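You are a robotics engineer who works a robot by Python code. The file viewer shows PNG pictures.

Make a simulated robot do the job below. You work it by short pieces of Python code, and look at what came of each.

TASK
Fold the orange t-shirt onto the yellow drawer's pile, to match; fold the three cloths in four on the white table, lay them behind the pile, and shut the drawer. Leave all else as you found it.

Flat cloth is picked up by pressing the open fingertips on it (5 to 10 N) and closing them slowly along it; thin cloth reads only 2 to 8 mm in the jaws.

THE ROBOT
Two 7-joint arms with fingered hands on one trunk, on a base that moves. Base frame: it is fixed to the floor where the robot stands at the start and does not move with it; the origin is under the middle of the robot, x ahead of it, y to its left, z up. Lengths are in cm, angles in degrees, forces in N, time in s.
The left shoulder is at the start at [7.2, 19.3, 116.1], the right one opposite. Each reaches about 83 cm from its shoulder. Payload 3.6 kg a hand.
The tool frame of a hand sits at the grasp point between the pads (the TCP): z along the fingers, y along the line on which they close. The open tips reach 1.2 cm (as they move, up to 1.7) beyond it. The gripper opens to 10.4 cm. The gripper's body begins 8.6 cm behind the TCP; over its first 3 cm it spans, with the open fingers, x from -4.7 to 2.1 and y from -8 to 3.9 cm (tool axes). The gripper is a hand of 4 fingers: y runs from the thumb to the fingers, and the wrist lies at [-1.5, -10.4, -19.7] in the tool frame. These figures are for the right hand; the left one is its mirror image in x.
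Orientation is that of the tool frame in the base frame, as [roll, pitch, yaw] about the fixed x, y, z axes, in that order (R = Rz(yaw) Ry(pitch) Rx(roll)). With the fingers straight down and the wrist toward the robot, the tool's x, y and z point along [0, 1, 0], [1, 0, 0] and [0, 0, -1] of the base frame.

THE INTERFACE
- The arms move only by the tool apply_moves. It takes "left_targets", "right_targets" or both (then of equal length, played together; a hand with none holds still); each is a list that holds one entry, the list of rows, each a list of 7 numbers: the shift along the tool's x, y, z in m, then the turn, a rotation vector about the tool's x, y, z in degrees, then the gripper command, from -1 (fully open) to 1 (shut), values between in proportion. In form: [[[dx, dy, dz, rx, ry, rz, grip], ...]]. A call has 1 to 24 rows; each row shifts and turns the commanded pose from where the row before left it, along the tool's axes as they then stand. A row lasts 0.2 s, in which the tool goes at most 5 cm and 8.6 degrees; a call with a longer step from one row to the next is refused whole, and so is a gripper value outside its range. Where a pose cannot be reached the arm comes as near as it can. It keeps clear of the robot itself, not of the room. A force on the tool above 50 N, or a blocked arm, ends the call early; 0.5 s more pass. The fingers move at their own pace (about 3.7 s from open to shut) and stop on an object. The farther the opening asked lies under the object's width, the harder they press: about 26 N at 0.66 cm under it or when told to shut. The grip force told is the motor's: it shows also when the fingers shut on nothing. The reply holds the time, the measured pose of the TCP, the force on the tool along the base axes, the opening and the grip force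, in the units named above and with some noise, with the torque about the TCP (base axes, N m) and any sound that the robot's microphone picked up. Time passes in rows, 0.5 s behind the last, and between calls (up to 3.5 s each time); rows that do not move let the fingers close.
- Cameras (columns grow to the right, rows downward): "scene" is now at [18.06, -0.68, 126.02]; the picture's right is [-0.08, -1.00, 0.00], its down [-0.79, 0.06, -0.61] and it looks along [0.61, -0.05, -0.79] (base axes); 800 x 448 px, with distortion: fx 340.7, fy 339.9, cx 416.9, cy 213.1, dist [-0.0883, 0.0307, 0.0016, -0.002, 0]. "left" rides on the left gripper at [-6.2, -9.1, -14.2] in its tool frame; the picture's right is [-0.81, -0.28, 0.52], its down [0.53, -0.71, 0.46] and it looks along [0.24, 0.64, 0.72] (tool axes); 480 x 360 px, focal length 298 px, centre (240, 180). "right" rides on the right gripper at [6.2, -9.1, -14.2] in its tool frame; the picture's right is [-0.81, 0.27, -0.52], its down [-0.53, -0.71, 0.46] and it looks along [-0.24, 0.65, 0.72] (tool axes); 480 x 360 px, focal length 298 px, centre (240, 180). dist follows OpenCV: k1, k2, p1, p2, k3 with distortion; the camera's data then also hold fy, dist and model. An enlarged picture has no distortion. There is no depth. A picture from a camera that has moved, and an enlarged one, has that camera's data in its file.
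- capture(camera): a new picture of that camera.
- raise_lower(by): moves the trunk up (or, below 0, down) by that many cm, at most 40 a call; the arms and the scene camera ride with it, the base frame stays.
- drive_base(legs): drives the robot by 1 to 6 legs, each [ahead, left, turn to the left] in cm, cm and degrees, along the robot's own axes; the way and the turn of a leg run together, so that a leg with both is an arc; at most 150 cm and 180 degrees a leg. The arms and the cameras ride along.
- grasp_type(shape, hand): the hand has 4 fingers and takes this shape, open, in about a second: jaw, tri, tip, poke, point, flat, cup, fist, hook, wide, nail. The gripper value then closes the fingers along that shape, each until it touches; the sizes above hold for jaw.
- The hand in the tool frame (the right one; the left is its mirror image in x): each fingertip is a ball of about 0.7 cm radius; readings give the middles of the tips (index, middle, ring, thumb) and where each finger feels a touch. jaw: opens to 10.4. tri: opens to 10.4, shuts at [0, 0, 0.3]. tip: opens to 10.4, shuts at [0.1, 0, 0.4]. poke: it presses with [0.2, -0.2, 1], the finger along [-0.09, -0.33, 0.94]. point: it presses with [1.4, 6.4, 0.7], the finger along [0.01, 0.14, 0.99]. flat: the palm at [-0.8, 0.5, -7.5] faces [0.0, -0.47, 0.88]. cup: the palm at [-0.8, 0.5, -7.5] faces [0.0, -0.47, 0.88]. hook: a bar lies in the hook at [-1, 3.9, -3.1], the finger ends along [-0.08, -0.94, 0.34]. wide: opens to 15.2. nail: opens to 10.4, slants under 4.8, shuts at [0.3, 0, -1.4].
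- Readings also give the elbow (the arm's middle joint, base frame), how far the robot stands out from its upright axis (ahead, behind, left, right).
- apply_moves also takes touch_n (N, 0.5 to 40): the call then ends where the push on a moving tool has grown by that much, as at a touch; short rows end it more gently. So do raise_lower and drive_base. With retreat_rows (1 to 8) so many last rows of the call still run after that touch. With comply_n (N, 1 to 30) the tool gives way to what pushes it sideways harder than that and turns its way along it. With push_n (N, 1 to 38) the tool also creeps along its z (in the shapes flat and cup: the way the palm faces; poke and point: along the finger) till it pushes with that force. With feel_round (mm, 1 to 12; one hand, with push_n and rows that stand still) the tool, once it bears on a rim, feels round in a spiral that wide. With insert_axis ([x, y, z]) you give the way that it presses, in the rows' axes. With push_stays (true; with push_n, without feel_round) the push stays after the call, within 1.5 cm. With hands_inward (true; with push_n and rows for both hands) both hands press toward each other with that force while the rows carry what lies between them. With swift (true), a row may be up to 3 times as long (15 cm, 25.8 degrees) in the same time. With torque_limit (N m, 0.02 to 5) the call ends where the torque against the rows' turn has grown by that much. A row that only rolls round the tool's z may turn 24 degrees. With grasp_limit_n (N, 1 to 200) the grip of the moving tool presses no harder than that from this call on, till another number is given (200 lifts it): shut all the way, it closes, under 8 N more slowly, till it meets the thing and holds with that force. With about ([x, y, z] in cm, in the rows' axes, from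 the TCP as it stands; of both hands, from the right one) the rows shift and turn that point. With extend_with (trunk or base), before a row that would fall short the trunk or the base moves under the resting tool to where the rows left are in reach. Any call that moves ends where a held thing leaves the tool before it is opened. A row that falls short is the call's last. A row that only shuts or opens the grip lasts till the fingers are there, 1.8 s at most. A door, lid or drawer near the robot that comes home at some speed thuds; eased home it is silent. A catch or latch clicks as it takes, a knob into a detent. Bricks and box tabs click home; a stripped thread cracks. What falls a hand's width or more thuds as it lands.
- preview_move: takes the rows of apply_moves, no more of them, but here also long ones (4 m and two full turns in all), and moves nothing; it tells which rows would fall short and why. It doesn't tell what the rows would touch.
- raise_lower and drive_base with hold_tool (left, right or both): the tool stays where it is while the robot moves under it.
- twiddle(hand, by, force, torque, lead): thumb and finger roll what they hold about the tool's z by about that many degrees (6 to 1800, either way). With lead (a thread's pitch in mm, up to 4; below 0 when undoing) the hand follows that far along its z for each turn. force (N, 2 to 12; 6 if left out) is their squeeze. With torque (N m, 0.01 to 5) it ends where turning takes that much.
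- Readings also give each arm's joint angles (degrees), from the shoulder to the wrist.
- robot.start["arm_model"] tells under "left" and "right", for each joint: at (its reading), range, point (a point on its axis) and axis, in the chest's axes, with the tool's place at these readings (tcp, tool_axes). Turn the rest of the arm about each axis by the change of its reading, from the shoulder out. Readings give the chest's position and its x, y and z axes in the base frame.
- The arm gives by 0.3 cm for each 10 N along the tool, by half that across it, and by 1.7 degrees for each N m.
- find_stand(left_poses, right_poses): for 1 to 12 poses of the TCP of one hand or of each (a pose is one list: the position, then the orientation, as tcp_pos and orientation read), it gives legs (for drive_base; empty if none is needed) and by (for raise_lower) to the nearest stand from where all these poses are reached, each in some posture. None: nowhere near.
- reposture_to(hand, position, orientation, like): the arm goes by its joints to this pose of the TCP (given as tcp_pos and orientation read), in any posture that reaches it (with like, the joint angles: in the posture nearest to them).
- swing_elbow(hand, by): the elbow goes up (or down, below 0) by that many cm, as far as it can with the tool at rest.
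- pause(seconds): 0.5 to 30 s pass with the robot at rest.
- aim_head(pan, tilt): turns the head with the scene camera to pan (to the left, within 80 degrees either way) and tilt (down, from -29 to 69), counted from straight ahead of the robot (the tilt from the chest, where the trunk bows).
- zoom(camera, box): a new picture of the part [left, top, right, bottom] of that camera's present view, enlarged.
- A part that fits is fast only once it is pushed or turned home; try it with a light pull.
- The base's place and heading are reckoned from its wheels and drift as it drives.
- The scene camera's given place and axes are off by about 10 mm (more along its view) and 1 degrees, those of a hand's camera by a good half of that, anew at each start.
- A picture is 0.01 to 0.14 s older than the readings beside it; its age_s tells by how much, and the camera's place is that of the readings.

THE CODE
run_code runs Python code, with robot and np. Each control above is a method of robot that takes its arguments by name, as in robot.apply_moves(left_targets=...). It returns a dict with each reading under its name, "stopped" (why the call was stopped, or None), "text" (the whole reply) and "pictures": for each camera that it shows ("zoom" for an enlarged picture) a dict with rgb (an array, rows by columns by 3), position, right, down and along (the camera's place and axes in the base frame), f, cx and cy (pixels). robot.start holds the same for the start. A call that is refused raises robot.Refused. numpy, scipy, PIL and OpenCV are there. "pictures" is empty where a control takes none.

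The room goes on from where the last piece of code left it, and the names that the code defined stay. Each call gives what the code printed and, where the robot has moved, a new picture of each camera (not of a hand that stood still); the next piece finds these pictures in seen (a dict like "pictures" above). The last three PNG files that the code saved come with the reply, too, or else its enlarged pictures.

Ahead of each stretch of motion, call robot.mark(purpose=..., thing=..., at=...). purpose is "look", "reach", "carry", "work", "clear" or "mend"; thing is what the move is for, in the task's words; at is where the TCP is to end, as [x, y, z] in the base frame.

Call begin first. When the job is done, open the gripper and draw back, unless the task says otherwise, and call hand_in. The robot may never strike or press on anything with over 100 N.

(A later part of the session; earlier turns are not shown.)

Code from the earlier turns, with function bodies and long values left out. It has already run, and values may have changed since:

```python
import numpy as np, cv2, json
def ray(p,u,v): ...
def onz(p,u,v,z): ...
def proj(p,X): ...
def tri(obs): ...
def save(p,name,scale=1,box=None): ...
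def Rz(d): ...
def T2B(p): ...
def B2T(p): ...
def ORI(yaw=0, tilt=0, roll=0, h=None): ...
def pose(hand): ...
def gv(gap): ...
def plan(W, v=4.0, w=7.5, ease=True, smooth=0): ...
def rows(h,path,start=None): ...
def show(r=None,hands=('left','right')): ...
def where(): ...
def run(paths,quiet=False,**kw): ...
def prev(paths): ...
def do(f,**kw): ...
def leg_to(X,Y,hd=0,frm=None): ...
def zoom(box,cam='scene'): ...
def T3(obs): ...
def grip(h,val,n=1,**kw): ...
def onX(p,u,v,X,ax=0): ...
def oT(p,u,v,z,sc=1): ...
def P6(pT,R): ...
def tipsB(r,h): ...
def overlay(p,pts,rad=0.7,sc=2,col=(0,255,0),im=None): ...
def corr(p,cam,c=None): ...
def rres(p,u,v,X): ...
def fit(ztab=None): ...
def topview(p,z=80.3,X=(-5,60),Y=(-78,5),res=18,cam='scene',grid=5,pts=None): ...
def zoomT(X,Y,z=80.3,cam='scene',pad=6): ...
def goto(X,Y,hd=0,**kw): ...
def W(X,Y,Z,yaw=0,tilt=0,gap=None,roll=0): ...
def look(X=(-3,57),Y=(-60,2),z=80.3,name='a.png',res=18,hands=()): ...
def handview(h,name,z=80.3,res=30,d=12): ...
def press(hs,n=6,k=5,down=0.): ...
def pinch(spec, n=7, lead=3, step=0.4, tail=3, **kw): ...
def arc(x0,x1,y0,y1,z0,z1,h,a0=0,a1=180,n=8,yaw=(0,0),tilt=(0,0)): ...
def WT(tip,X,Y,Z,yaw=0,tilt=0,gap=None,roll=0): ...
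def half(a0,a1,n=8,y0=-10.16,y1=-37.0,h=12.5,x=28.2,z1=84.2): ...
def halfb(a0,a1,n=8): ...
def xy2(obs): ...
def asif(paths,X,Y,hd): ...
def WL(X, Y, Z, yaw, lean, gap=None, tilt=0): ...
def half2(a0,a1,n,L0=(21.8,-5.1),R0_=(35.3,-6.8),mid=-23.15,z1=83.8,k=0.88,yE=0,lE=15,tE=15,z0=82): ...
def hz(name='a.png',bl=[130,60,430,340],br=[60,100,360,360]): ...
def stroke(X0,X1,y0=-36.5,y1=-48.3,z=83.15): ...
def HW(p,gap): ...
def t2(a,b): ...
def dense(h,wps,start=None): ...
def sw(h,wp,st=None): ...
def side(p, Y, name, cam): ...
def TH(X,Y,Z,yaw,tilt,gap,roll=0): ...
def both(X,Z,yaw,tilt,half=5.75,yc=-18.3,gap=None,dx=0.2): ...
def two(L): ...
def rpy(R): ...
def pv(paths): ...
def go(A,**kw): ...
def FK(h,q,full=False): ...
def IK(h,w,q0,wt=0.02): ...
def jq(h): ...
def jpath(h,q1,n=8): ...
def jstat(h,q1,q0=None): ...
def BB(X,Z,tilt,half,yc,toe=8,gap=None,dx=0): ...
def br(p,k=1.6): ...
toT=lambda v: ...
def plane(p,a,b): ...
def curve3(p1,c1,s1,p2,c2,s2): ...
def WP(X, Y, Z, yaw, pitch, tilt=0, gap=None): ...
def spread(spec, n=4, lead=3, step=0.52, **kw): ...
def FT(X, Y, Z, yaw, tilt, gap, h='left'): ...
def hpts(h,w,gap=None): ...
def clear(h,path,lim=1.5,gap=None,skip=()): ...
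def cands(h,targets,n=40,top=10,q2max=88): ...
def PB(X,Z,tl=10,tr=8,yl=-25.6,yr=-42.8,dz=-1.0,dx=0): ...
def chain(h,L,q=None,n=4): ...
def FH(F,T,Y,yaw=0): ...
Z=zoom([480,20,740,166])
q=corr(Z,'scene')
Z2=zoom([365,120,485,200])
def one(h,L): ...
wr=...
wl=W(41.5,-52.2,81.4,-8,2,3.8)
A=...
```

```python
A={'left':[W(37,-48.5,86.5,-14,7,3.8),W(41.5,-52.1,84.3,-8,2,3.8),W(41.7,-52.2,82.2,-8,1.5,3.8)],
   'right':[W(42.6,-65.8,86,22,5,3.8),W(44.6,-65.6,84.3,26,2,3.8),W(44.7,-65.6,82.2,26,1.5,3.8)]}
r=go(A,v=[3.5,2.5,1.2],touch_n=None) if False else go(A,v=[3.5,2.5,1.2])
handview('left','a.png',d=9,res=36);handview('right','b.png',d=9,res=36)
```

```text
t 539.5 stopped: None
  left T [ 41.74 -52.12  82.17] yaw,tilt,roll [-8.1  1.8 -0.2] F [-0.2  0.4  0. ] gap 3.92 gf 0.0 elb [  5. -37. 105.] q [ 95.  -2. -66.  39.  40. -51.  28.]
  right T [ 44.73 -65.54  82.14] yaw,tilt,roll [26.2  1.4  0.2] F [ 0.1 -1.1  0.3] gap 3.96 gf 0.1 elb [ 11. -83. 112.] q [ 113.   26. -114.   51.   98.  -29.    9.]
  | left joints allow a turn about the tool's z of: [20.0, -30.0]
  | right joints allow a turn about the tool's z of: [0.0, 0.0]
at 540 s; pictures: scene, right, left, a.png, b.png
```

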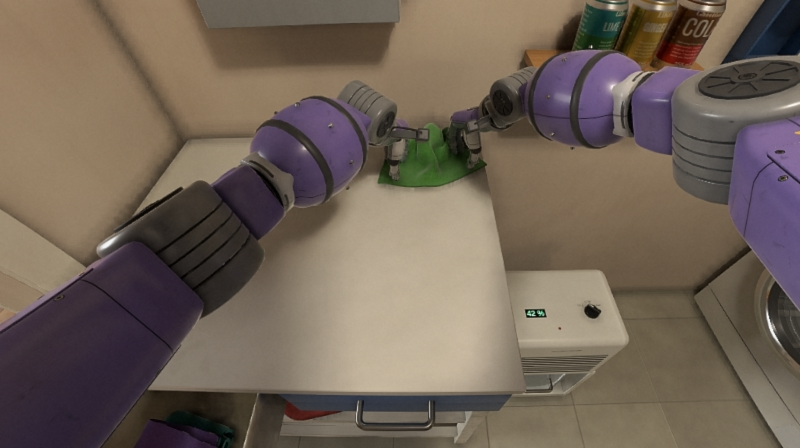

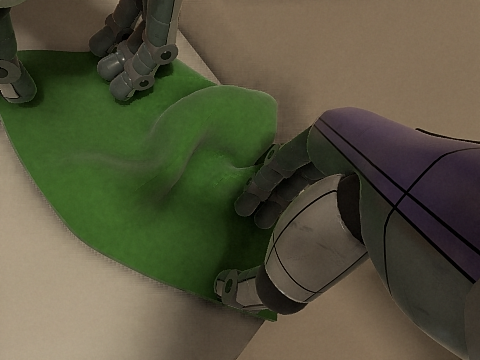

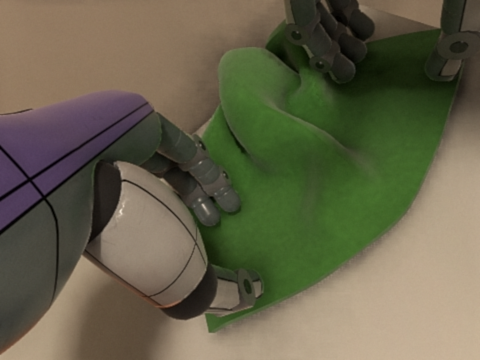

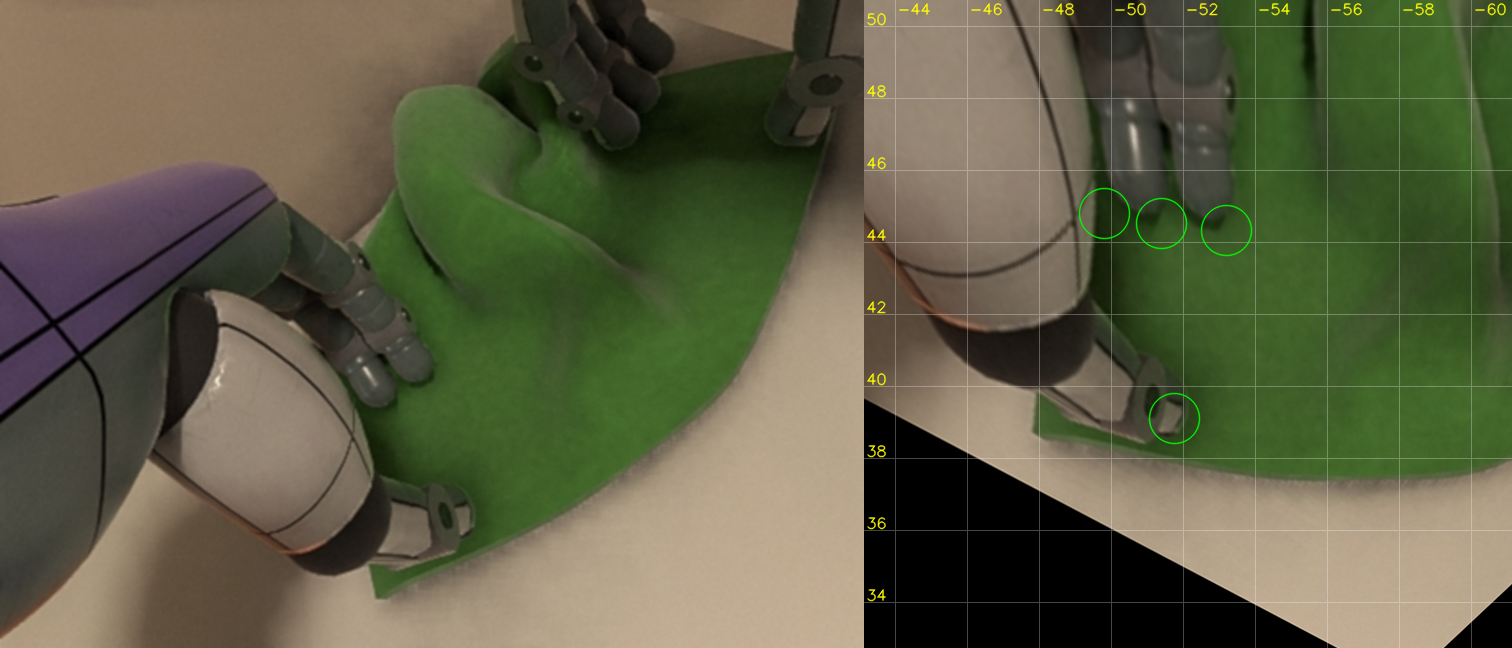

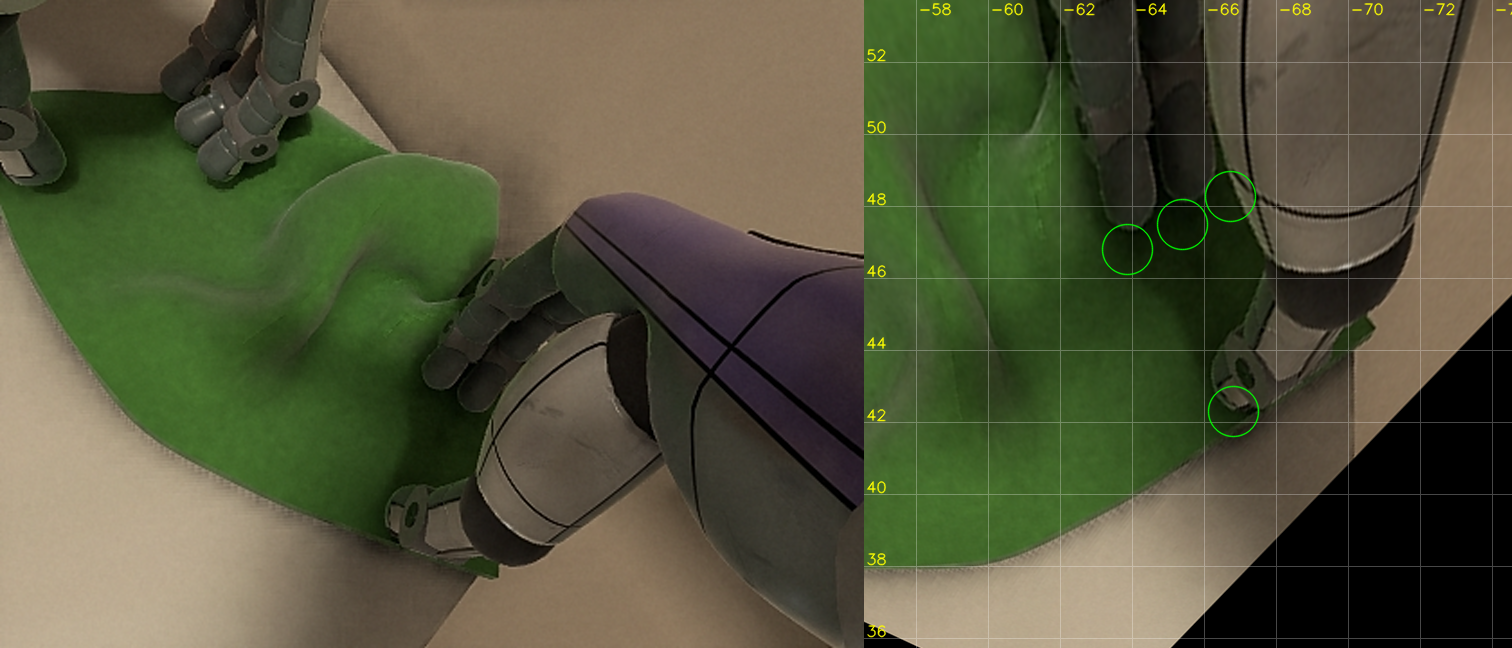

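```python
go({'left':[W(41.6,-52.1,81.6,-8,1.5,3.8)],'right':[W(44.95,-65.5,81.6,26,1.5,3.8)]},v=0.8,ease=False)
pinch({'left':(3.8,-0.15),'right':(3.8,0.0)},n=6,lead=4,grasp_limit_n=14)
save(br(zoom([140,150,380,350],'left'),1.5),'a.png');save(br(zoom([140,150,380,350],'right'),1.8),'b.png')
```

```text
t 540.2 stopped: None
  left T [ 41.6  -52.14  81.69] yaw,tilt,roll [-8.2  1.2  0.2] F [-0.1  0.3  0.3] gap 3.9 gf 0.0 elb [  5. -38. 105.] q [ 95.  -3. -66.  38.  40. -51.  27.]
  right T [ 44.93 -65.57  81.67] yaw,tilt,roll [25.7  1.2 -0.3] F [ 0.  -0.8  0.7] gap 3.96 gf 0.0 elb [ 11. -83. 112.] q [ 112.   25. -114.   49.   97.  -29.    9.]
  | left joints allow a turn about the tool's z of: [20.0, -30.0]
  | right joints allow a turn about the tool's z of: [0.0, 0.0]
t 545.9 stopped: None
  left T [ 41.27 -52.1   81.35] yaw,tilt,roll [-8.1  1.6  0.2] F [0.9 0.9 5.8] gap 1.06 gf 13.4 elb [  5. -37. 104.] q [ 94.  -2. -66.  40.  38. -51.  28.]
  right T [ 44.99 -65.58  81.32] yaw,tilt,roll [25.7  1.7 -0.2] F [ 1.4 -1.3  5.5] gap 0.96 gf 14.1 elb [ 11. -83. 112.] q [ 112.   25. -113.   49.   97.  -28.    9.]
  | left_mean force: [0.29, 0.96, 6.33]
  | right_mean force: [1.05, -0.11, 6.53]
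  | left joints allow a turn about the tool's z of: [20.0, -30.0]
  | right joints allow a turn about the tool's z of: [0.0, 0.0]
at 546 s; pictures: scene, right, left, a.png, b.png
```

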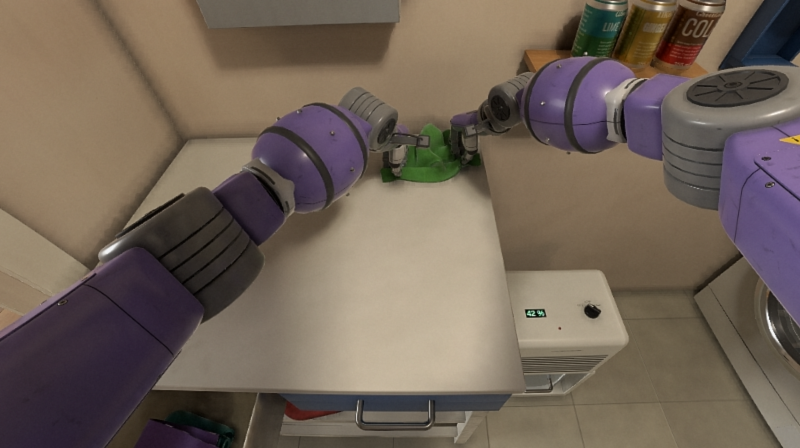

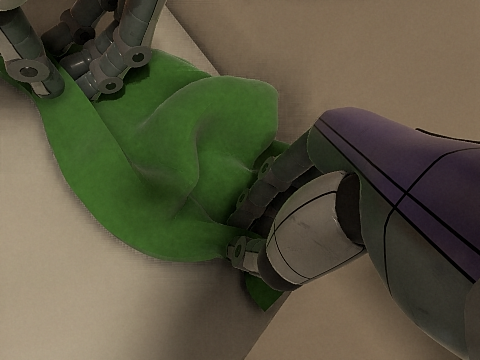

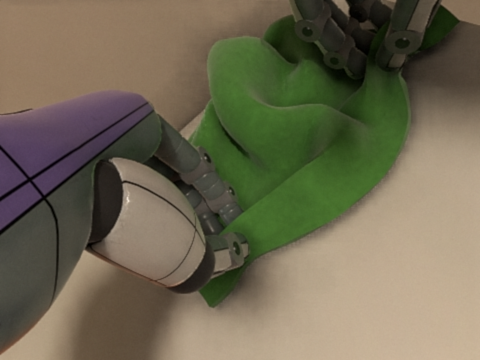

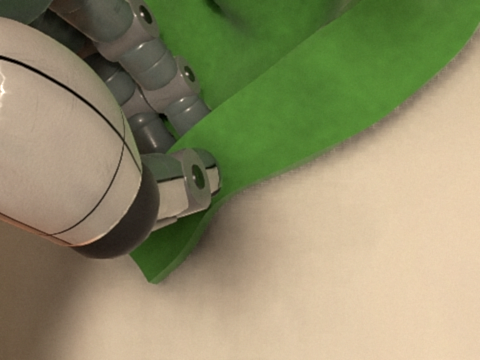

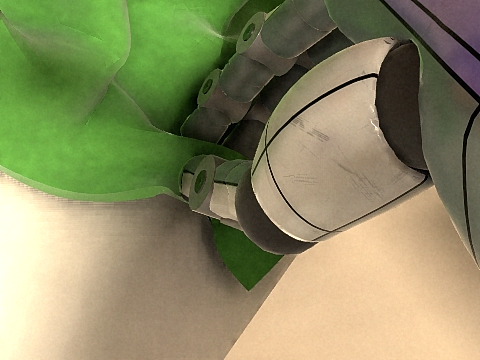

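```python
robot.mark(purpose='work',thing='green cloth',at=T2B([16,-27.2,104.5]).tolist())
A=two([(W(40.3,-51.3,84.5,-8,2),W(43.3,-65.3,84.5,22,2)),BB(34,91,6,7.5,-53,10,dx=-0.6),BB(25,99,10,7.8,-43,8),BB(16.5,104.8,12,7.8,-35,8)])
r=go(A,v=[1.8,3,3.2,3],smooth=1)
save(br(zoom([100,40,460,300]),1.3),'a.png')
```

```text
t 549.8 stopped: None
  left T [ 16.39 -27.28 104.51] yaw,tilt,roll [-7.8 11.6 -0.2] F [ 0.   0.  -0.3] gap 0.74 gf 14.1 elb [-19.  -7. 113.] q [ 86.  75. -41. 130.  66. -68.  37.]
  right T [ 16.4  -42.89 104.45] yaw,tilt,roll [ 8.1 11.5 -0.3] F [ 0.1 -0.8  0.1] gap 0.94 gf 14.0 elb [ 10. -73. 129.] q [ 143.    8. -101.  116.   62.  -88.  110.]
  | left joints allow a turn about the tool's z of: [200.0, -130.0]
  | right joints allow a turn about the tool's z of: [90.0, -240.0]
at 550 s; pictures: scene, right, left, a.png
```

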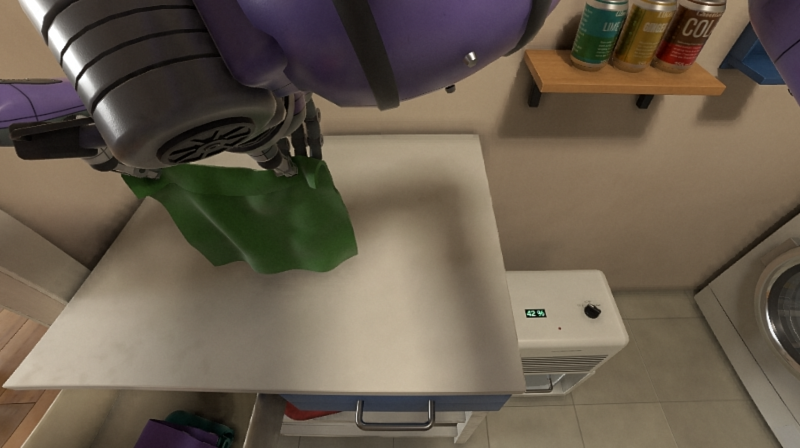

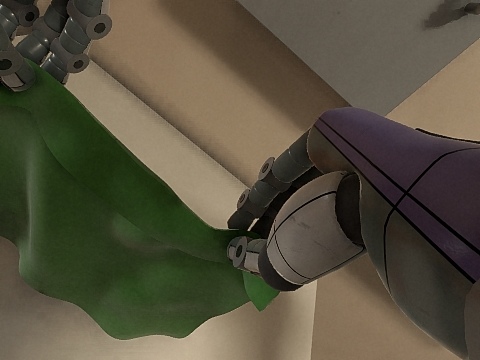

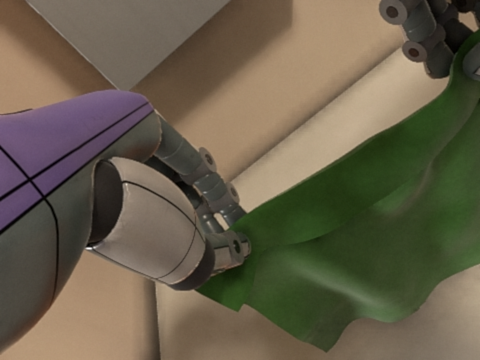

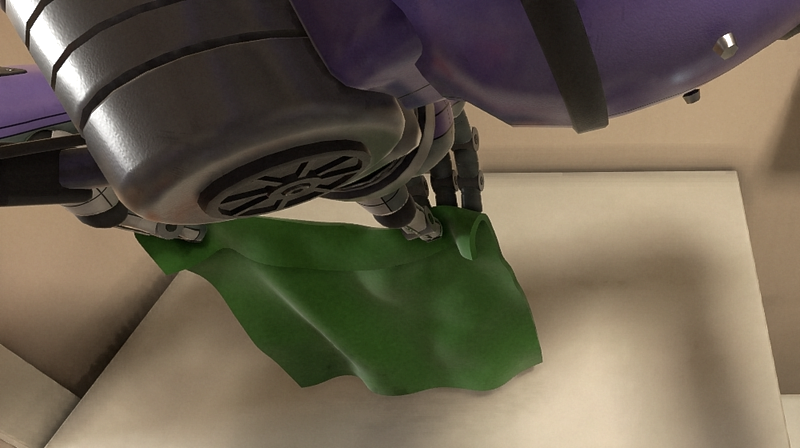

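```python
A=two([BB(16.3,101.5,11,7.9,-34.7,8),BB(19.5,98,10,7.9,-34.4,8),BB(26.5,91,6,7.9,-34.2,8),BB(32,86,3,7.9,-34,8)])
r=go(A,v=2.2,smooth=1)
Z=look(X=(8,40),Y=(-54,-14),name='a.png',res=24,z=80.4,hands=('left','right'))
p=robot.capture(camera='left')['pictures']['left'];save(np.clip(topview(p,80.4,(8,40),(-54,-14),24,cam='left')*1.4,0,255).astype(np.uint8),'b.png')
```

```text
t 556.2 stopped: None
  left T [ 32.02 -26.07  86.01] yaw,tilt,roll [-8.2  3.4  0. ] F [-0.3  0.4  0.2] gap 0.72 gf 13.7 elb [ -7. -15. 104.] q [ 84.  45. -56.  83.  54. -56.  17.]
  right T [ 32.15 -41.77  86.1 ] yaw,tilt,roll [8.1 3.4 0.2] F [-0.  -0.9  0.4] gap 0.82 gf 13.8 elb [ 12. -70. 116.] q [ 119.    3. -113.   73.   53.  -60.   89.]
  | left joints allow a turn about the tool's z of: [70.0, -70.0]
  | right joints allow a turn about the tool's z of: [60.0, -40.0]
at 556 s; pictures: scene, right, left, a.png, b.png
```

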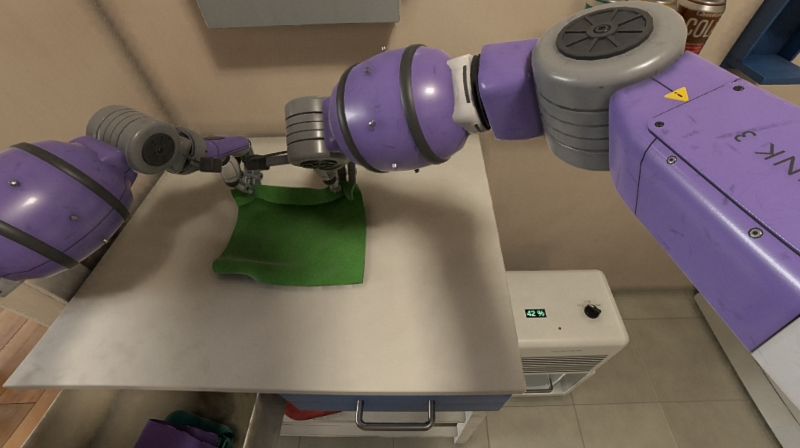

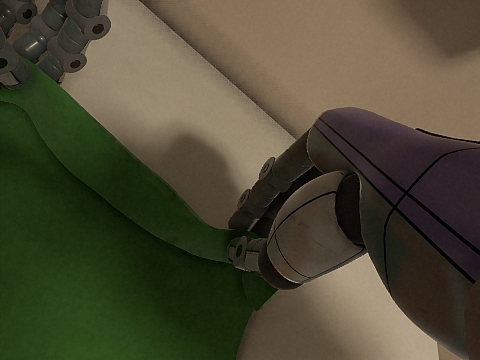

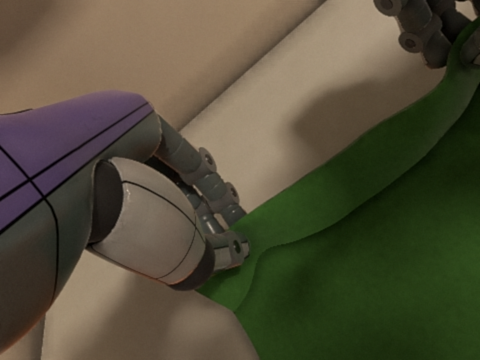

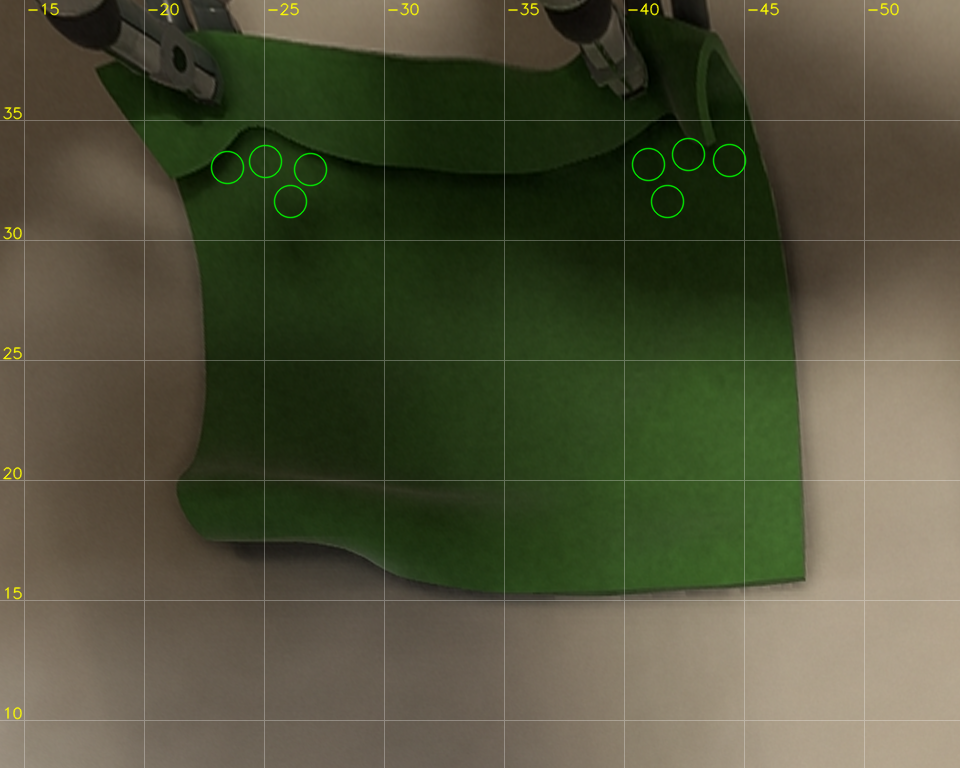

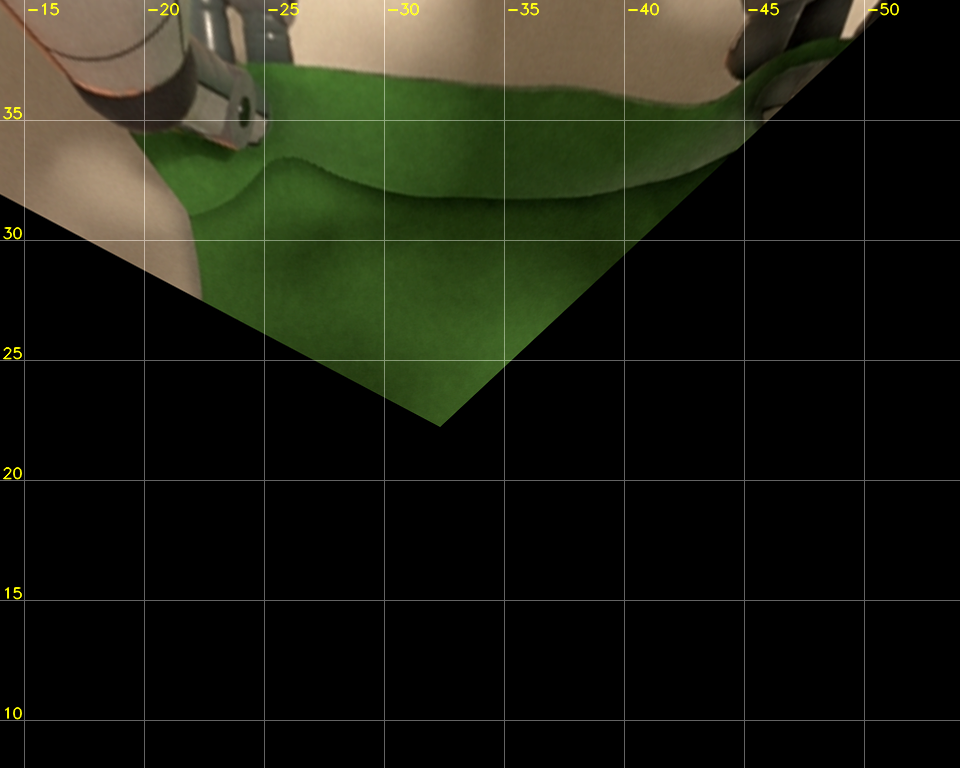

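```python
save(br(zoom([195,235,295,295]),2.0),'a.png')
```

```text
at 556 s; pictures: a.png
```

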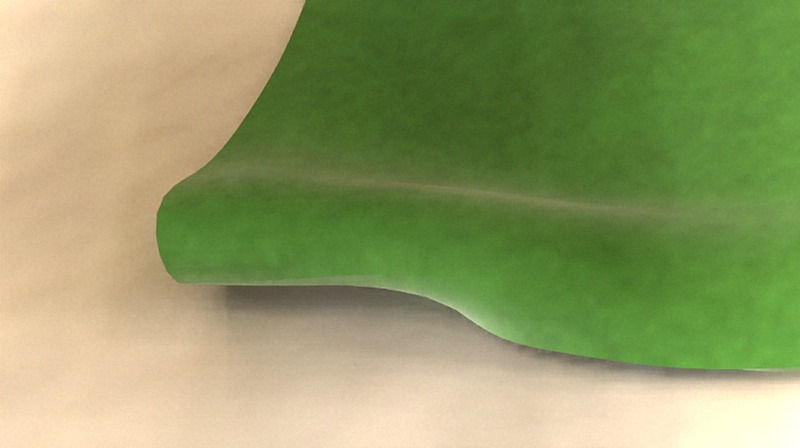

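```python
A=two([BB(37,85.2,2,7.9,-34,8,dx=0.3)])
r=go(A,v=1.5)
Z=look(X=(8,44),Y=(-54,-14),name='a.png',res=22,z=80.4,hands=('left','right'))
save(br(zoom([200,215,300,275]),2.0),'b.png')
```

```text
t 558.1 stopped: None
  left T [ 37.27 -26.12  85.21] yaw,tilt,roll [-7.8  1.7  0.2] F [-0.5  0.5  0.1] gap 0.72 gf 14.0 elb [ -2. -19. 104.] q [ 90.  34. -56.  63.  57. -55.   7.]
  right T [ 36.73 -41.92  85.21] yaw,tilt,roll [8.2 1.8 0. ] F [ 0.2 -1.   0.1] gap 0.8 gf 13.9 elb [ 11. -68. 114.] q [ 116.   -1. -112.   56.   60.  -54.   75.]
  | left joints allow a turn about the tool's z of: [40.0, -60.0]
  | right joints allow a turn about the tool's z of: [40.0, -40.0]
at 558 s; pictures: scene, right, left, a.png, b.png
```

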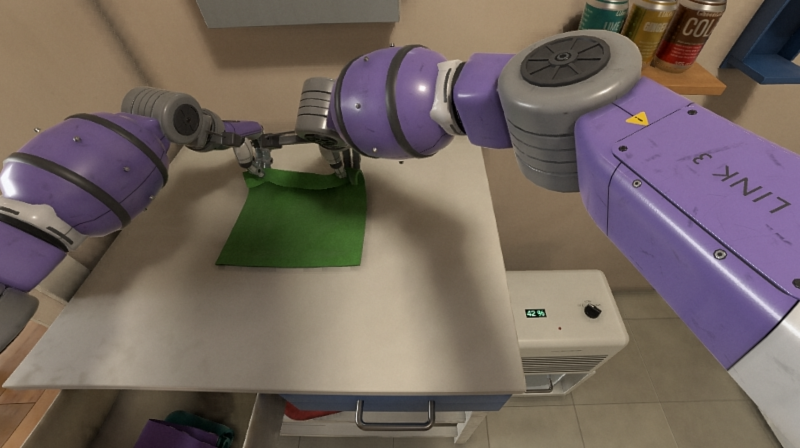

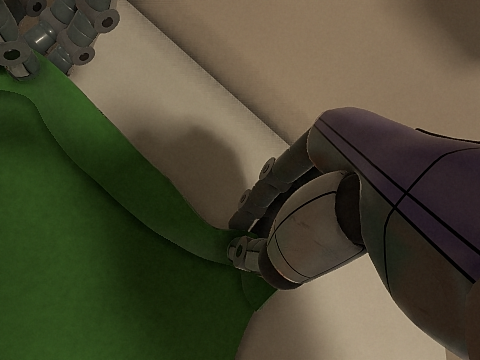

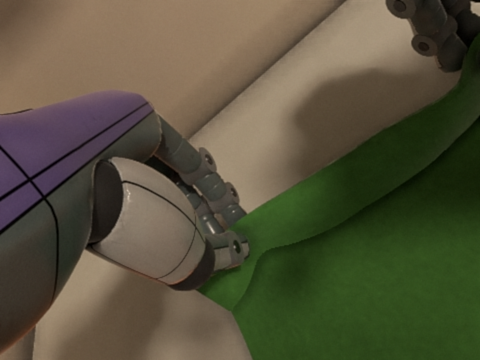

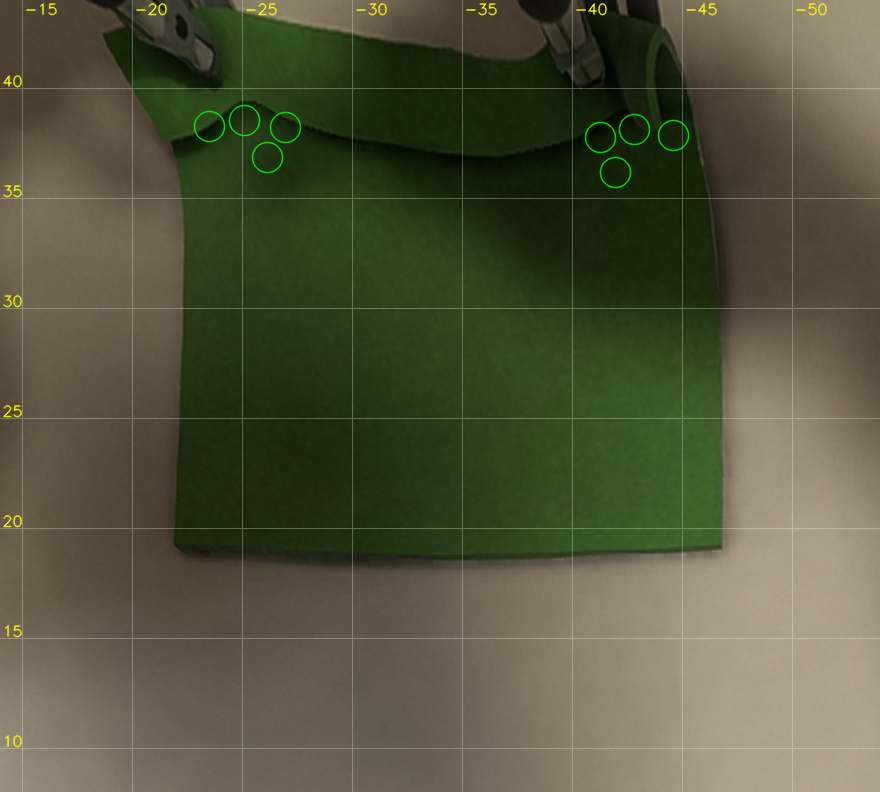

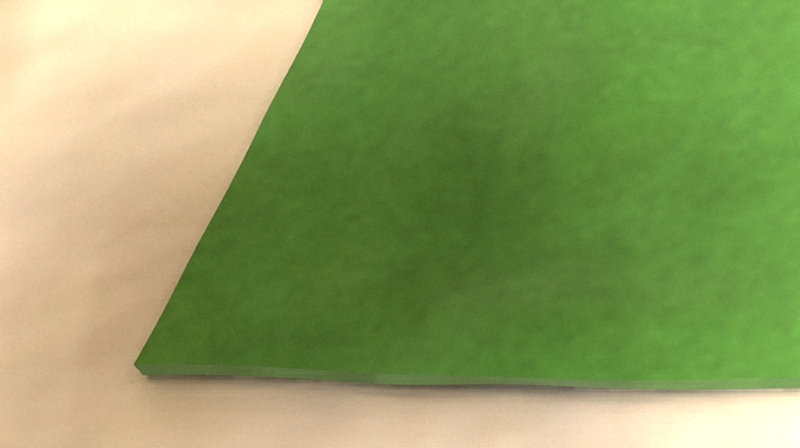

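```python
robot.mark(purpose='work',thing='green cloth',at=T2B([23.2,-26.1,82.2]).tolist())
A=two([BB(34.3,86.4,2,8.0,-34.1,7,dx=0.2),BB(30,86.5,3,8.1,-34.2,6),BB(26,85,3,8.2,-34.3,5),BB(23.7,83.3,3,8.25,-34.35,5),BB(23.2,82.5,3,8.25,-34.35,5)])
r=go(A,v=[1.6,1.8,1.8,1.3,0.8],smooth=1)
Z=look(X=(8,44),Y=(-54,-14),name='a.png',res=22,z=80.8,hands=('left','right'))
save(br(robot.capture(camera='left')['pictures']['left'],1.6),'b.png',scale=1.6);save(br(robot.capture(camera='right')['pictures']['right'],1.9),'c.png',scale=1.6)
```

```text
t 561.2 stopped: None
  left T [ 23.25 -26.04  82.51] yaw,tilt,roll [-4.8  2.9  0. ] F [-0.7  0.6  1.5] gap 0.74 gf 13.9 elb [-14. -11. 104.] q [ 71.  57. -55. 104.  45. -54.  33.]
  right T [ 23.15 -42.53  82.47] yaw,tilt,roll [4.9 3.1 0. ] F [ 0.2 -0.7  1. ] gap 0.8 gf 13.8 elb [ 12. -71. 115.] q [ 118.    4. -117.   92.   46.  -71.  109.]
  | left joints allow a turn about the tool's z of: [170.0, -70.0]
  | right joints allow a turn about the tool's z of: [80.0, -60.0]
at 561 s; pictures: scene, right, left, a.png, b.png, c.png
```

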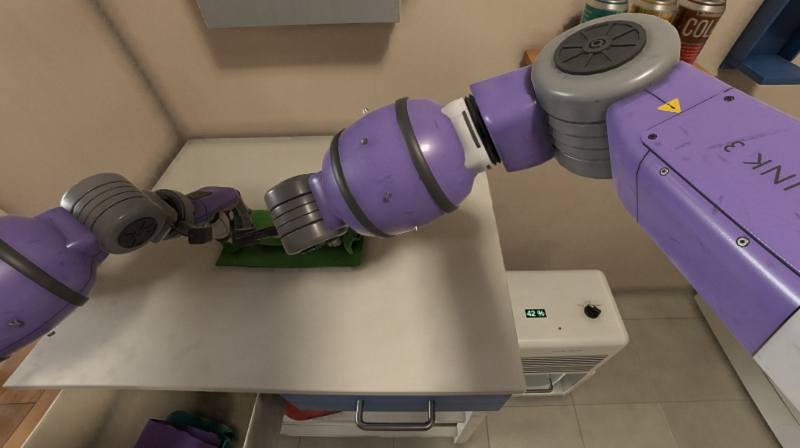

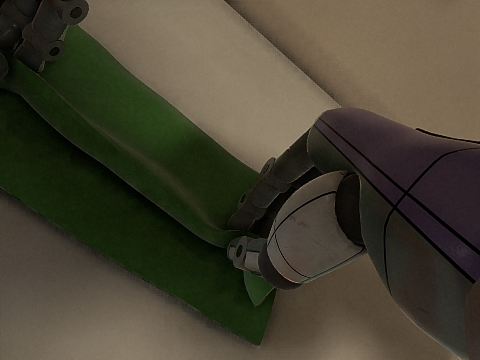

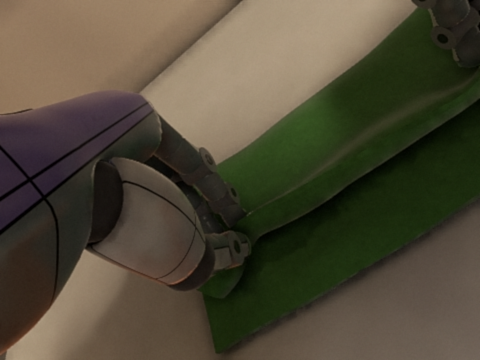

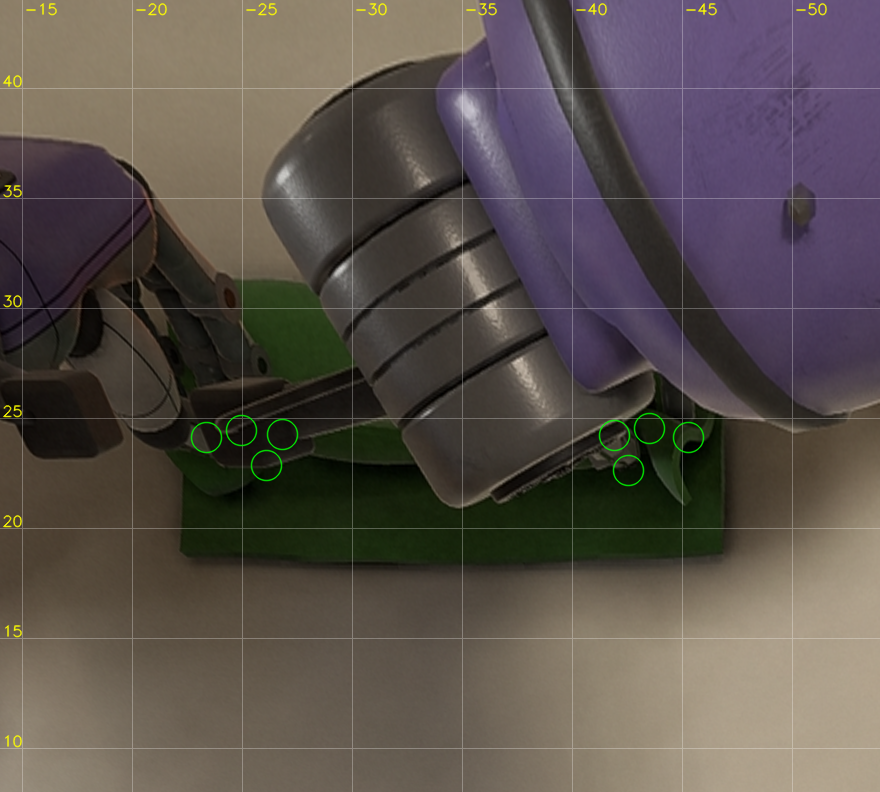

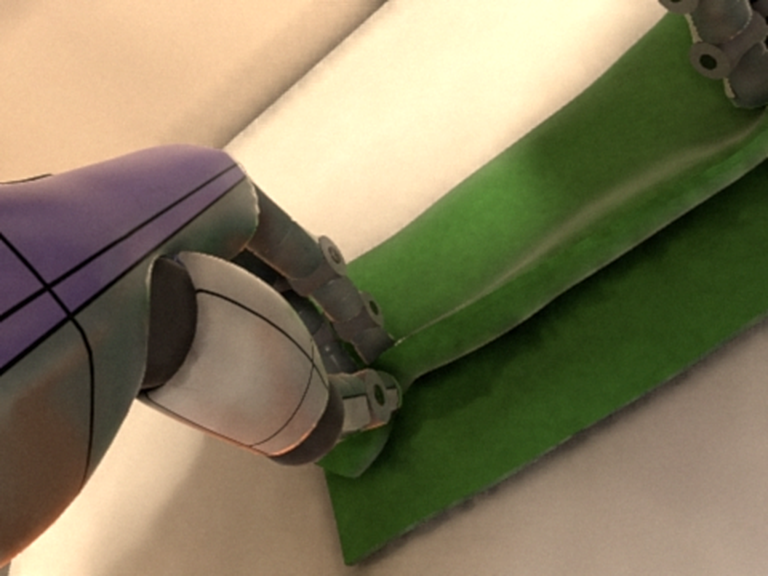

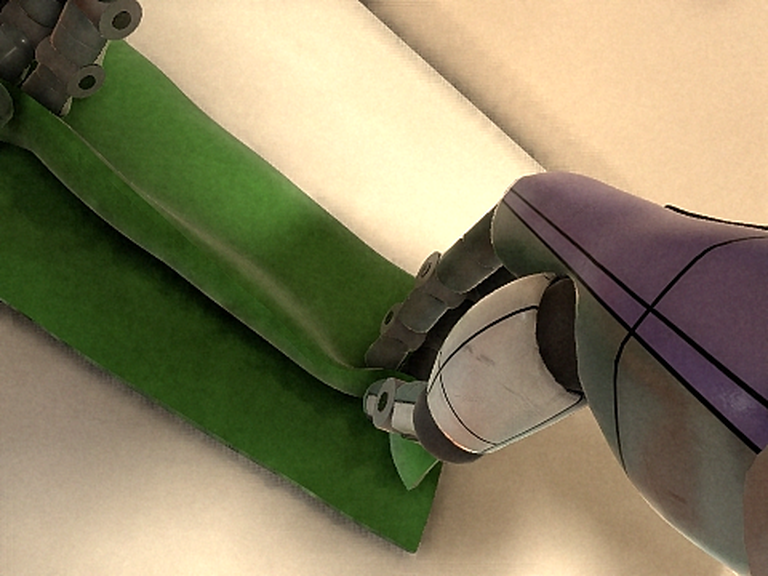

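```python
save(br(zoom([170,190,330,310],'left'),2.2),'a.png',scale=1.6);save(br(zoom([160,195,320,315],'right'),2.8),'b.png',scale=1.6)
```

```text
at 561 s; pictures: a.png, b.png
```

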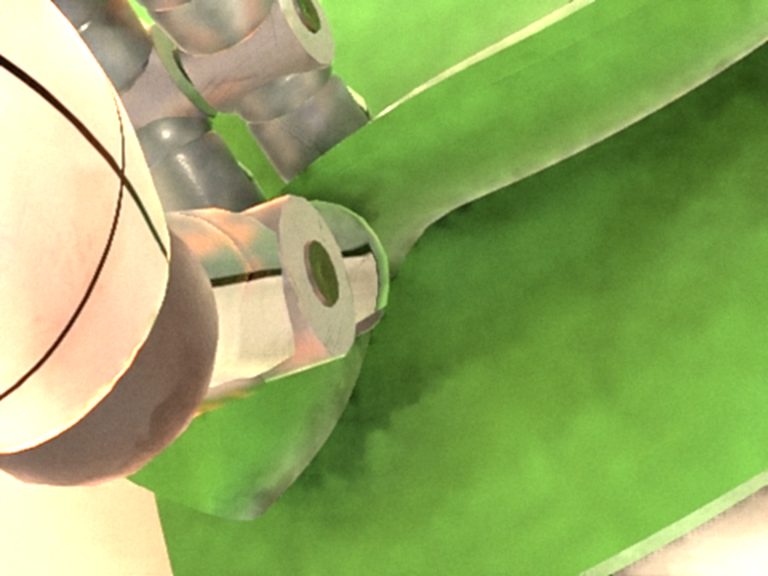

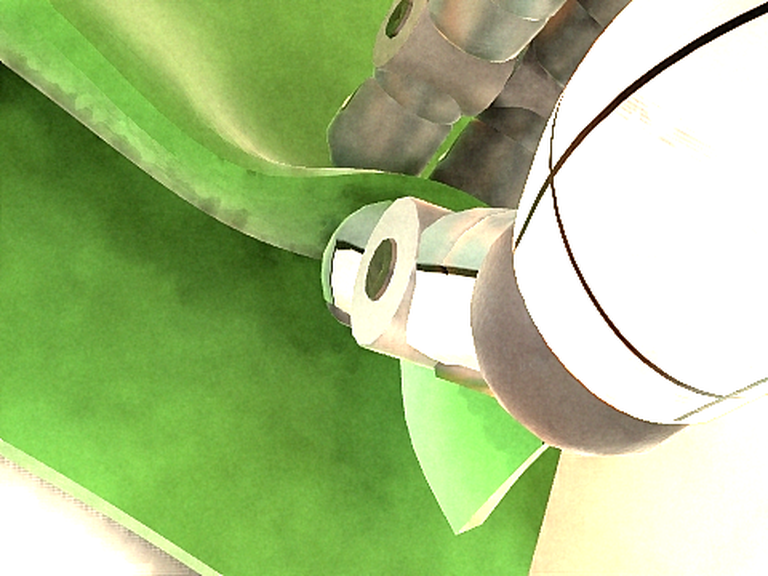

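```python
A=two([BB(23.0,83.2,3,8.25,-34.35,5),BB(21.9,83.1,3,8.25,-34.35,4),BB(22.0,82.5,3,8.25,-34.35,4),BB(23.0,81.95,3,8.25,-34.35,4)])
r=go(A,v=0.7,ease=False)
save(br(zoom([160,195,320,315],'right'),2.3),'c.png',scale=1.4)
robot.mark(purpose='clear',thing='green cloth',at=T2B([21.4,-26,85]).tolist())
spread({'left':(0.9,3.9,0.5),'right':(0.9,3.9,0.5)},n=4,lead=3,step=0.5,grasp_limit_n=200)
save(br(robot.capture(camera='left')['pictures']['left'],1.6),'a.png',scale=1.6);save(br(robot.capture(camera='right')['pictures']['right'],1.9),'b.png',scale=1.6)
```

```text
t 562.9 stopped: None
  left T [ 22.94 -26.13  82.04] yaw,tilt,roll [-4.4  3.  -0.1] F [-1.2  0.2  2.7] gap 0.74 gf 13.7 elb [-14. -11. 103.] q [ 70.  57. -55. 104.  44. -53.  34.]
  right T [ 22.97 -42.55  82.04] yaw,tilt,roll [4.1 3.2 0. ] F [-0.6 -1.1  2.6] gap 0.8 gf 13.6 elb [ 12. -71. 114.] q [ 118.    3. -117.   91.   45.  -71.  110.]
  | left joints allow a turn about the tool's z of: [170.0, -70.0]
  | right joints allow a turn about the tool's z of: [80.0, -60.0]
t 565.3 stopped: None
  left T [ 21.45 -25.95  81.89] yaw,tilt,roll [-4.3  3.   0. ] F [-0.5  0.6  0.9] gap 4.38 gf 0.0 elb [-15. -10. 104.] q [ 68.  60. -55. 107.  43. -53.  36.]
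  right T [ 21.47 -42.72  81.88] yaw,tilt,roll [4.1 3.2 0. ] F [ 0.1 -1.1  0.6] gap 4.08 gf 0.0 elb [ 12. -71. 114.] q [ 117.    3. -117.   94.   44.  -74.  112.]
  | left joints allow a turn about the tool's z of: [180.0, -70.0]
  | right joints allow a turn about the tool's z of: [90.0, -70.0]
at 566 s; pictures: scene, right, left, c.png, a.png, b.png
```

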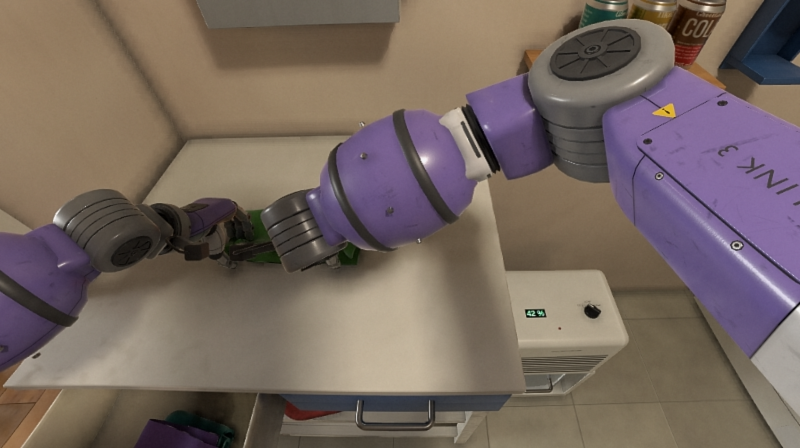

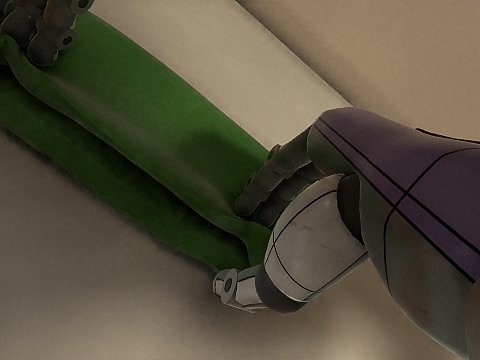

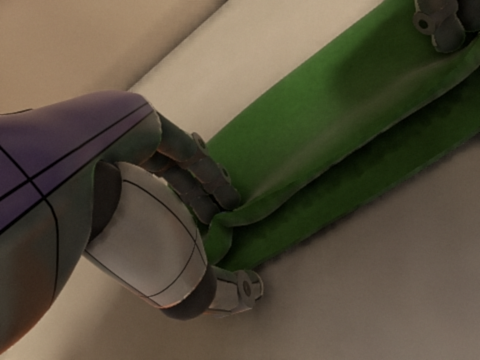

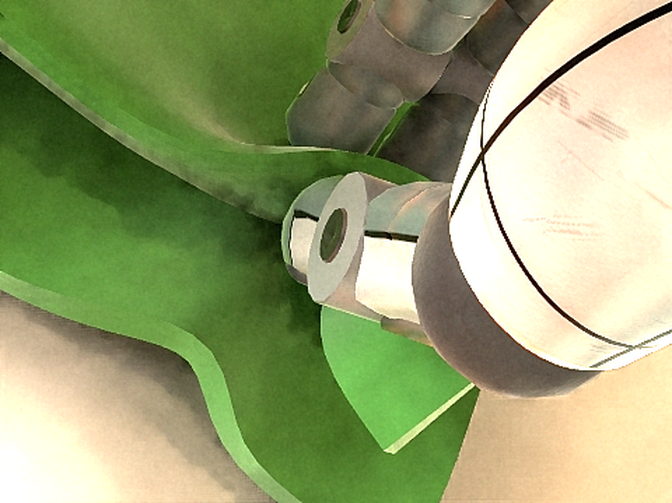

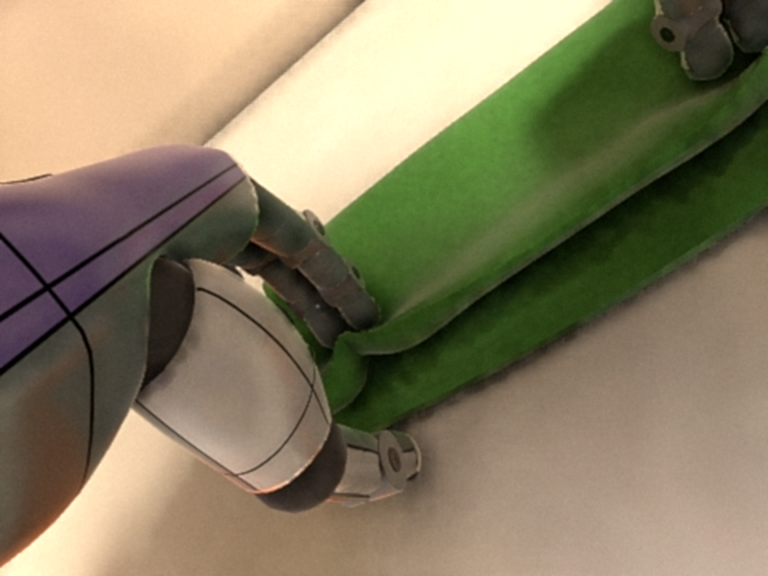

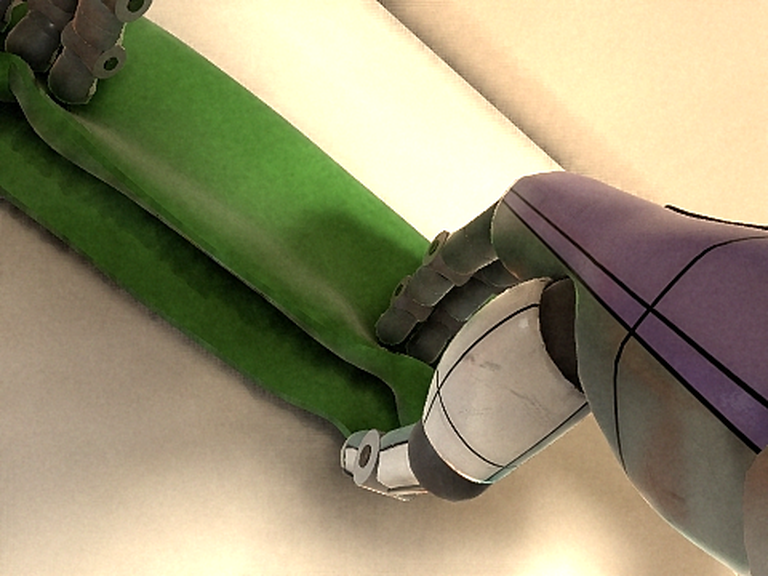

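```python
A=two([BB(21.5,83.5,3,8.35,-34.35,4),BB(21.3,86.5,5,8.5,-34.35,4)])
r=go(A,v=[1.0,1.8])
p=robot.capture(camera='left')['pictures']['left'];save(br(p,1.6),'a.png',scale=1.6)
q=robot.capture(camera='right')['pictures']['right'];save(br(q,1.9),'b.png',scale=1.6)
save(np.clip(np.vstack([topview(p,81,(15,35),(-50,-18),26,cam='left',grid=2)*1.5,topview(q,81,(15,35),(-50,-18),26,cam='right',grid=2)*1.8]),0,255).astype(np.uint8),'c.png')
```

```text
t 567.5 stopped: None
  left T [ 21.33 -25.9   86.48] yaw,tilt,roll [-4.   4.8  0.1] F [-0.3  0.4 -0.3] gap 3.92 gf 0.1 elb [-16. -10. 105.] q [ 71.  62. -52. 112.  45. -57.  37.]
  right T [ 21.39 -42.79  86.53] yaw,tilt,roll [ 4.1  4.5 -0.1] F [ 0.2 -1.   0.1] gap 3.84 gf 0.1 elb [ 12. -71. 117.] q [ 122.    5. -114.   99.   48.  -77.  112.]
  | left joints allow a turn about the tool's z of: [190.0, -140.0]
  | right joints allow a turn about the tool's z of: [100.0, -70.0]
at 568 s; pictures: scene, right, left, a.png, b.png, c.png
```

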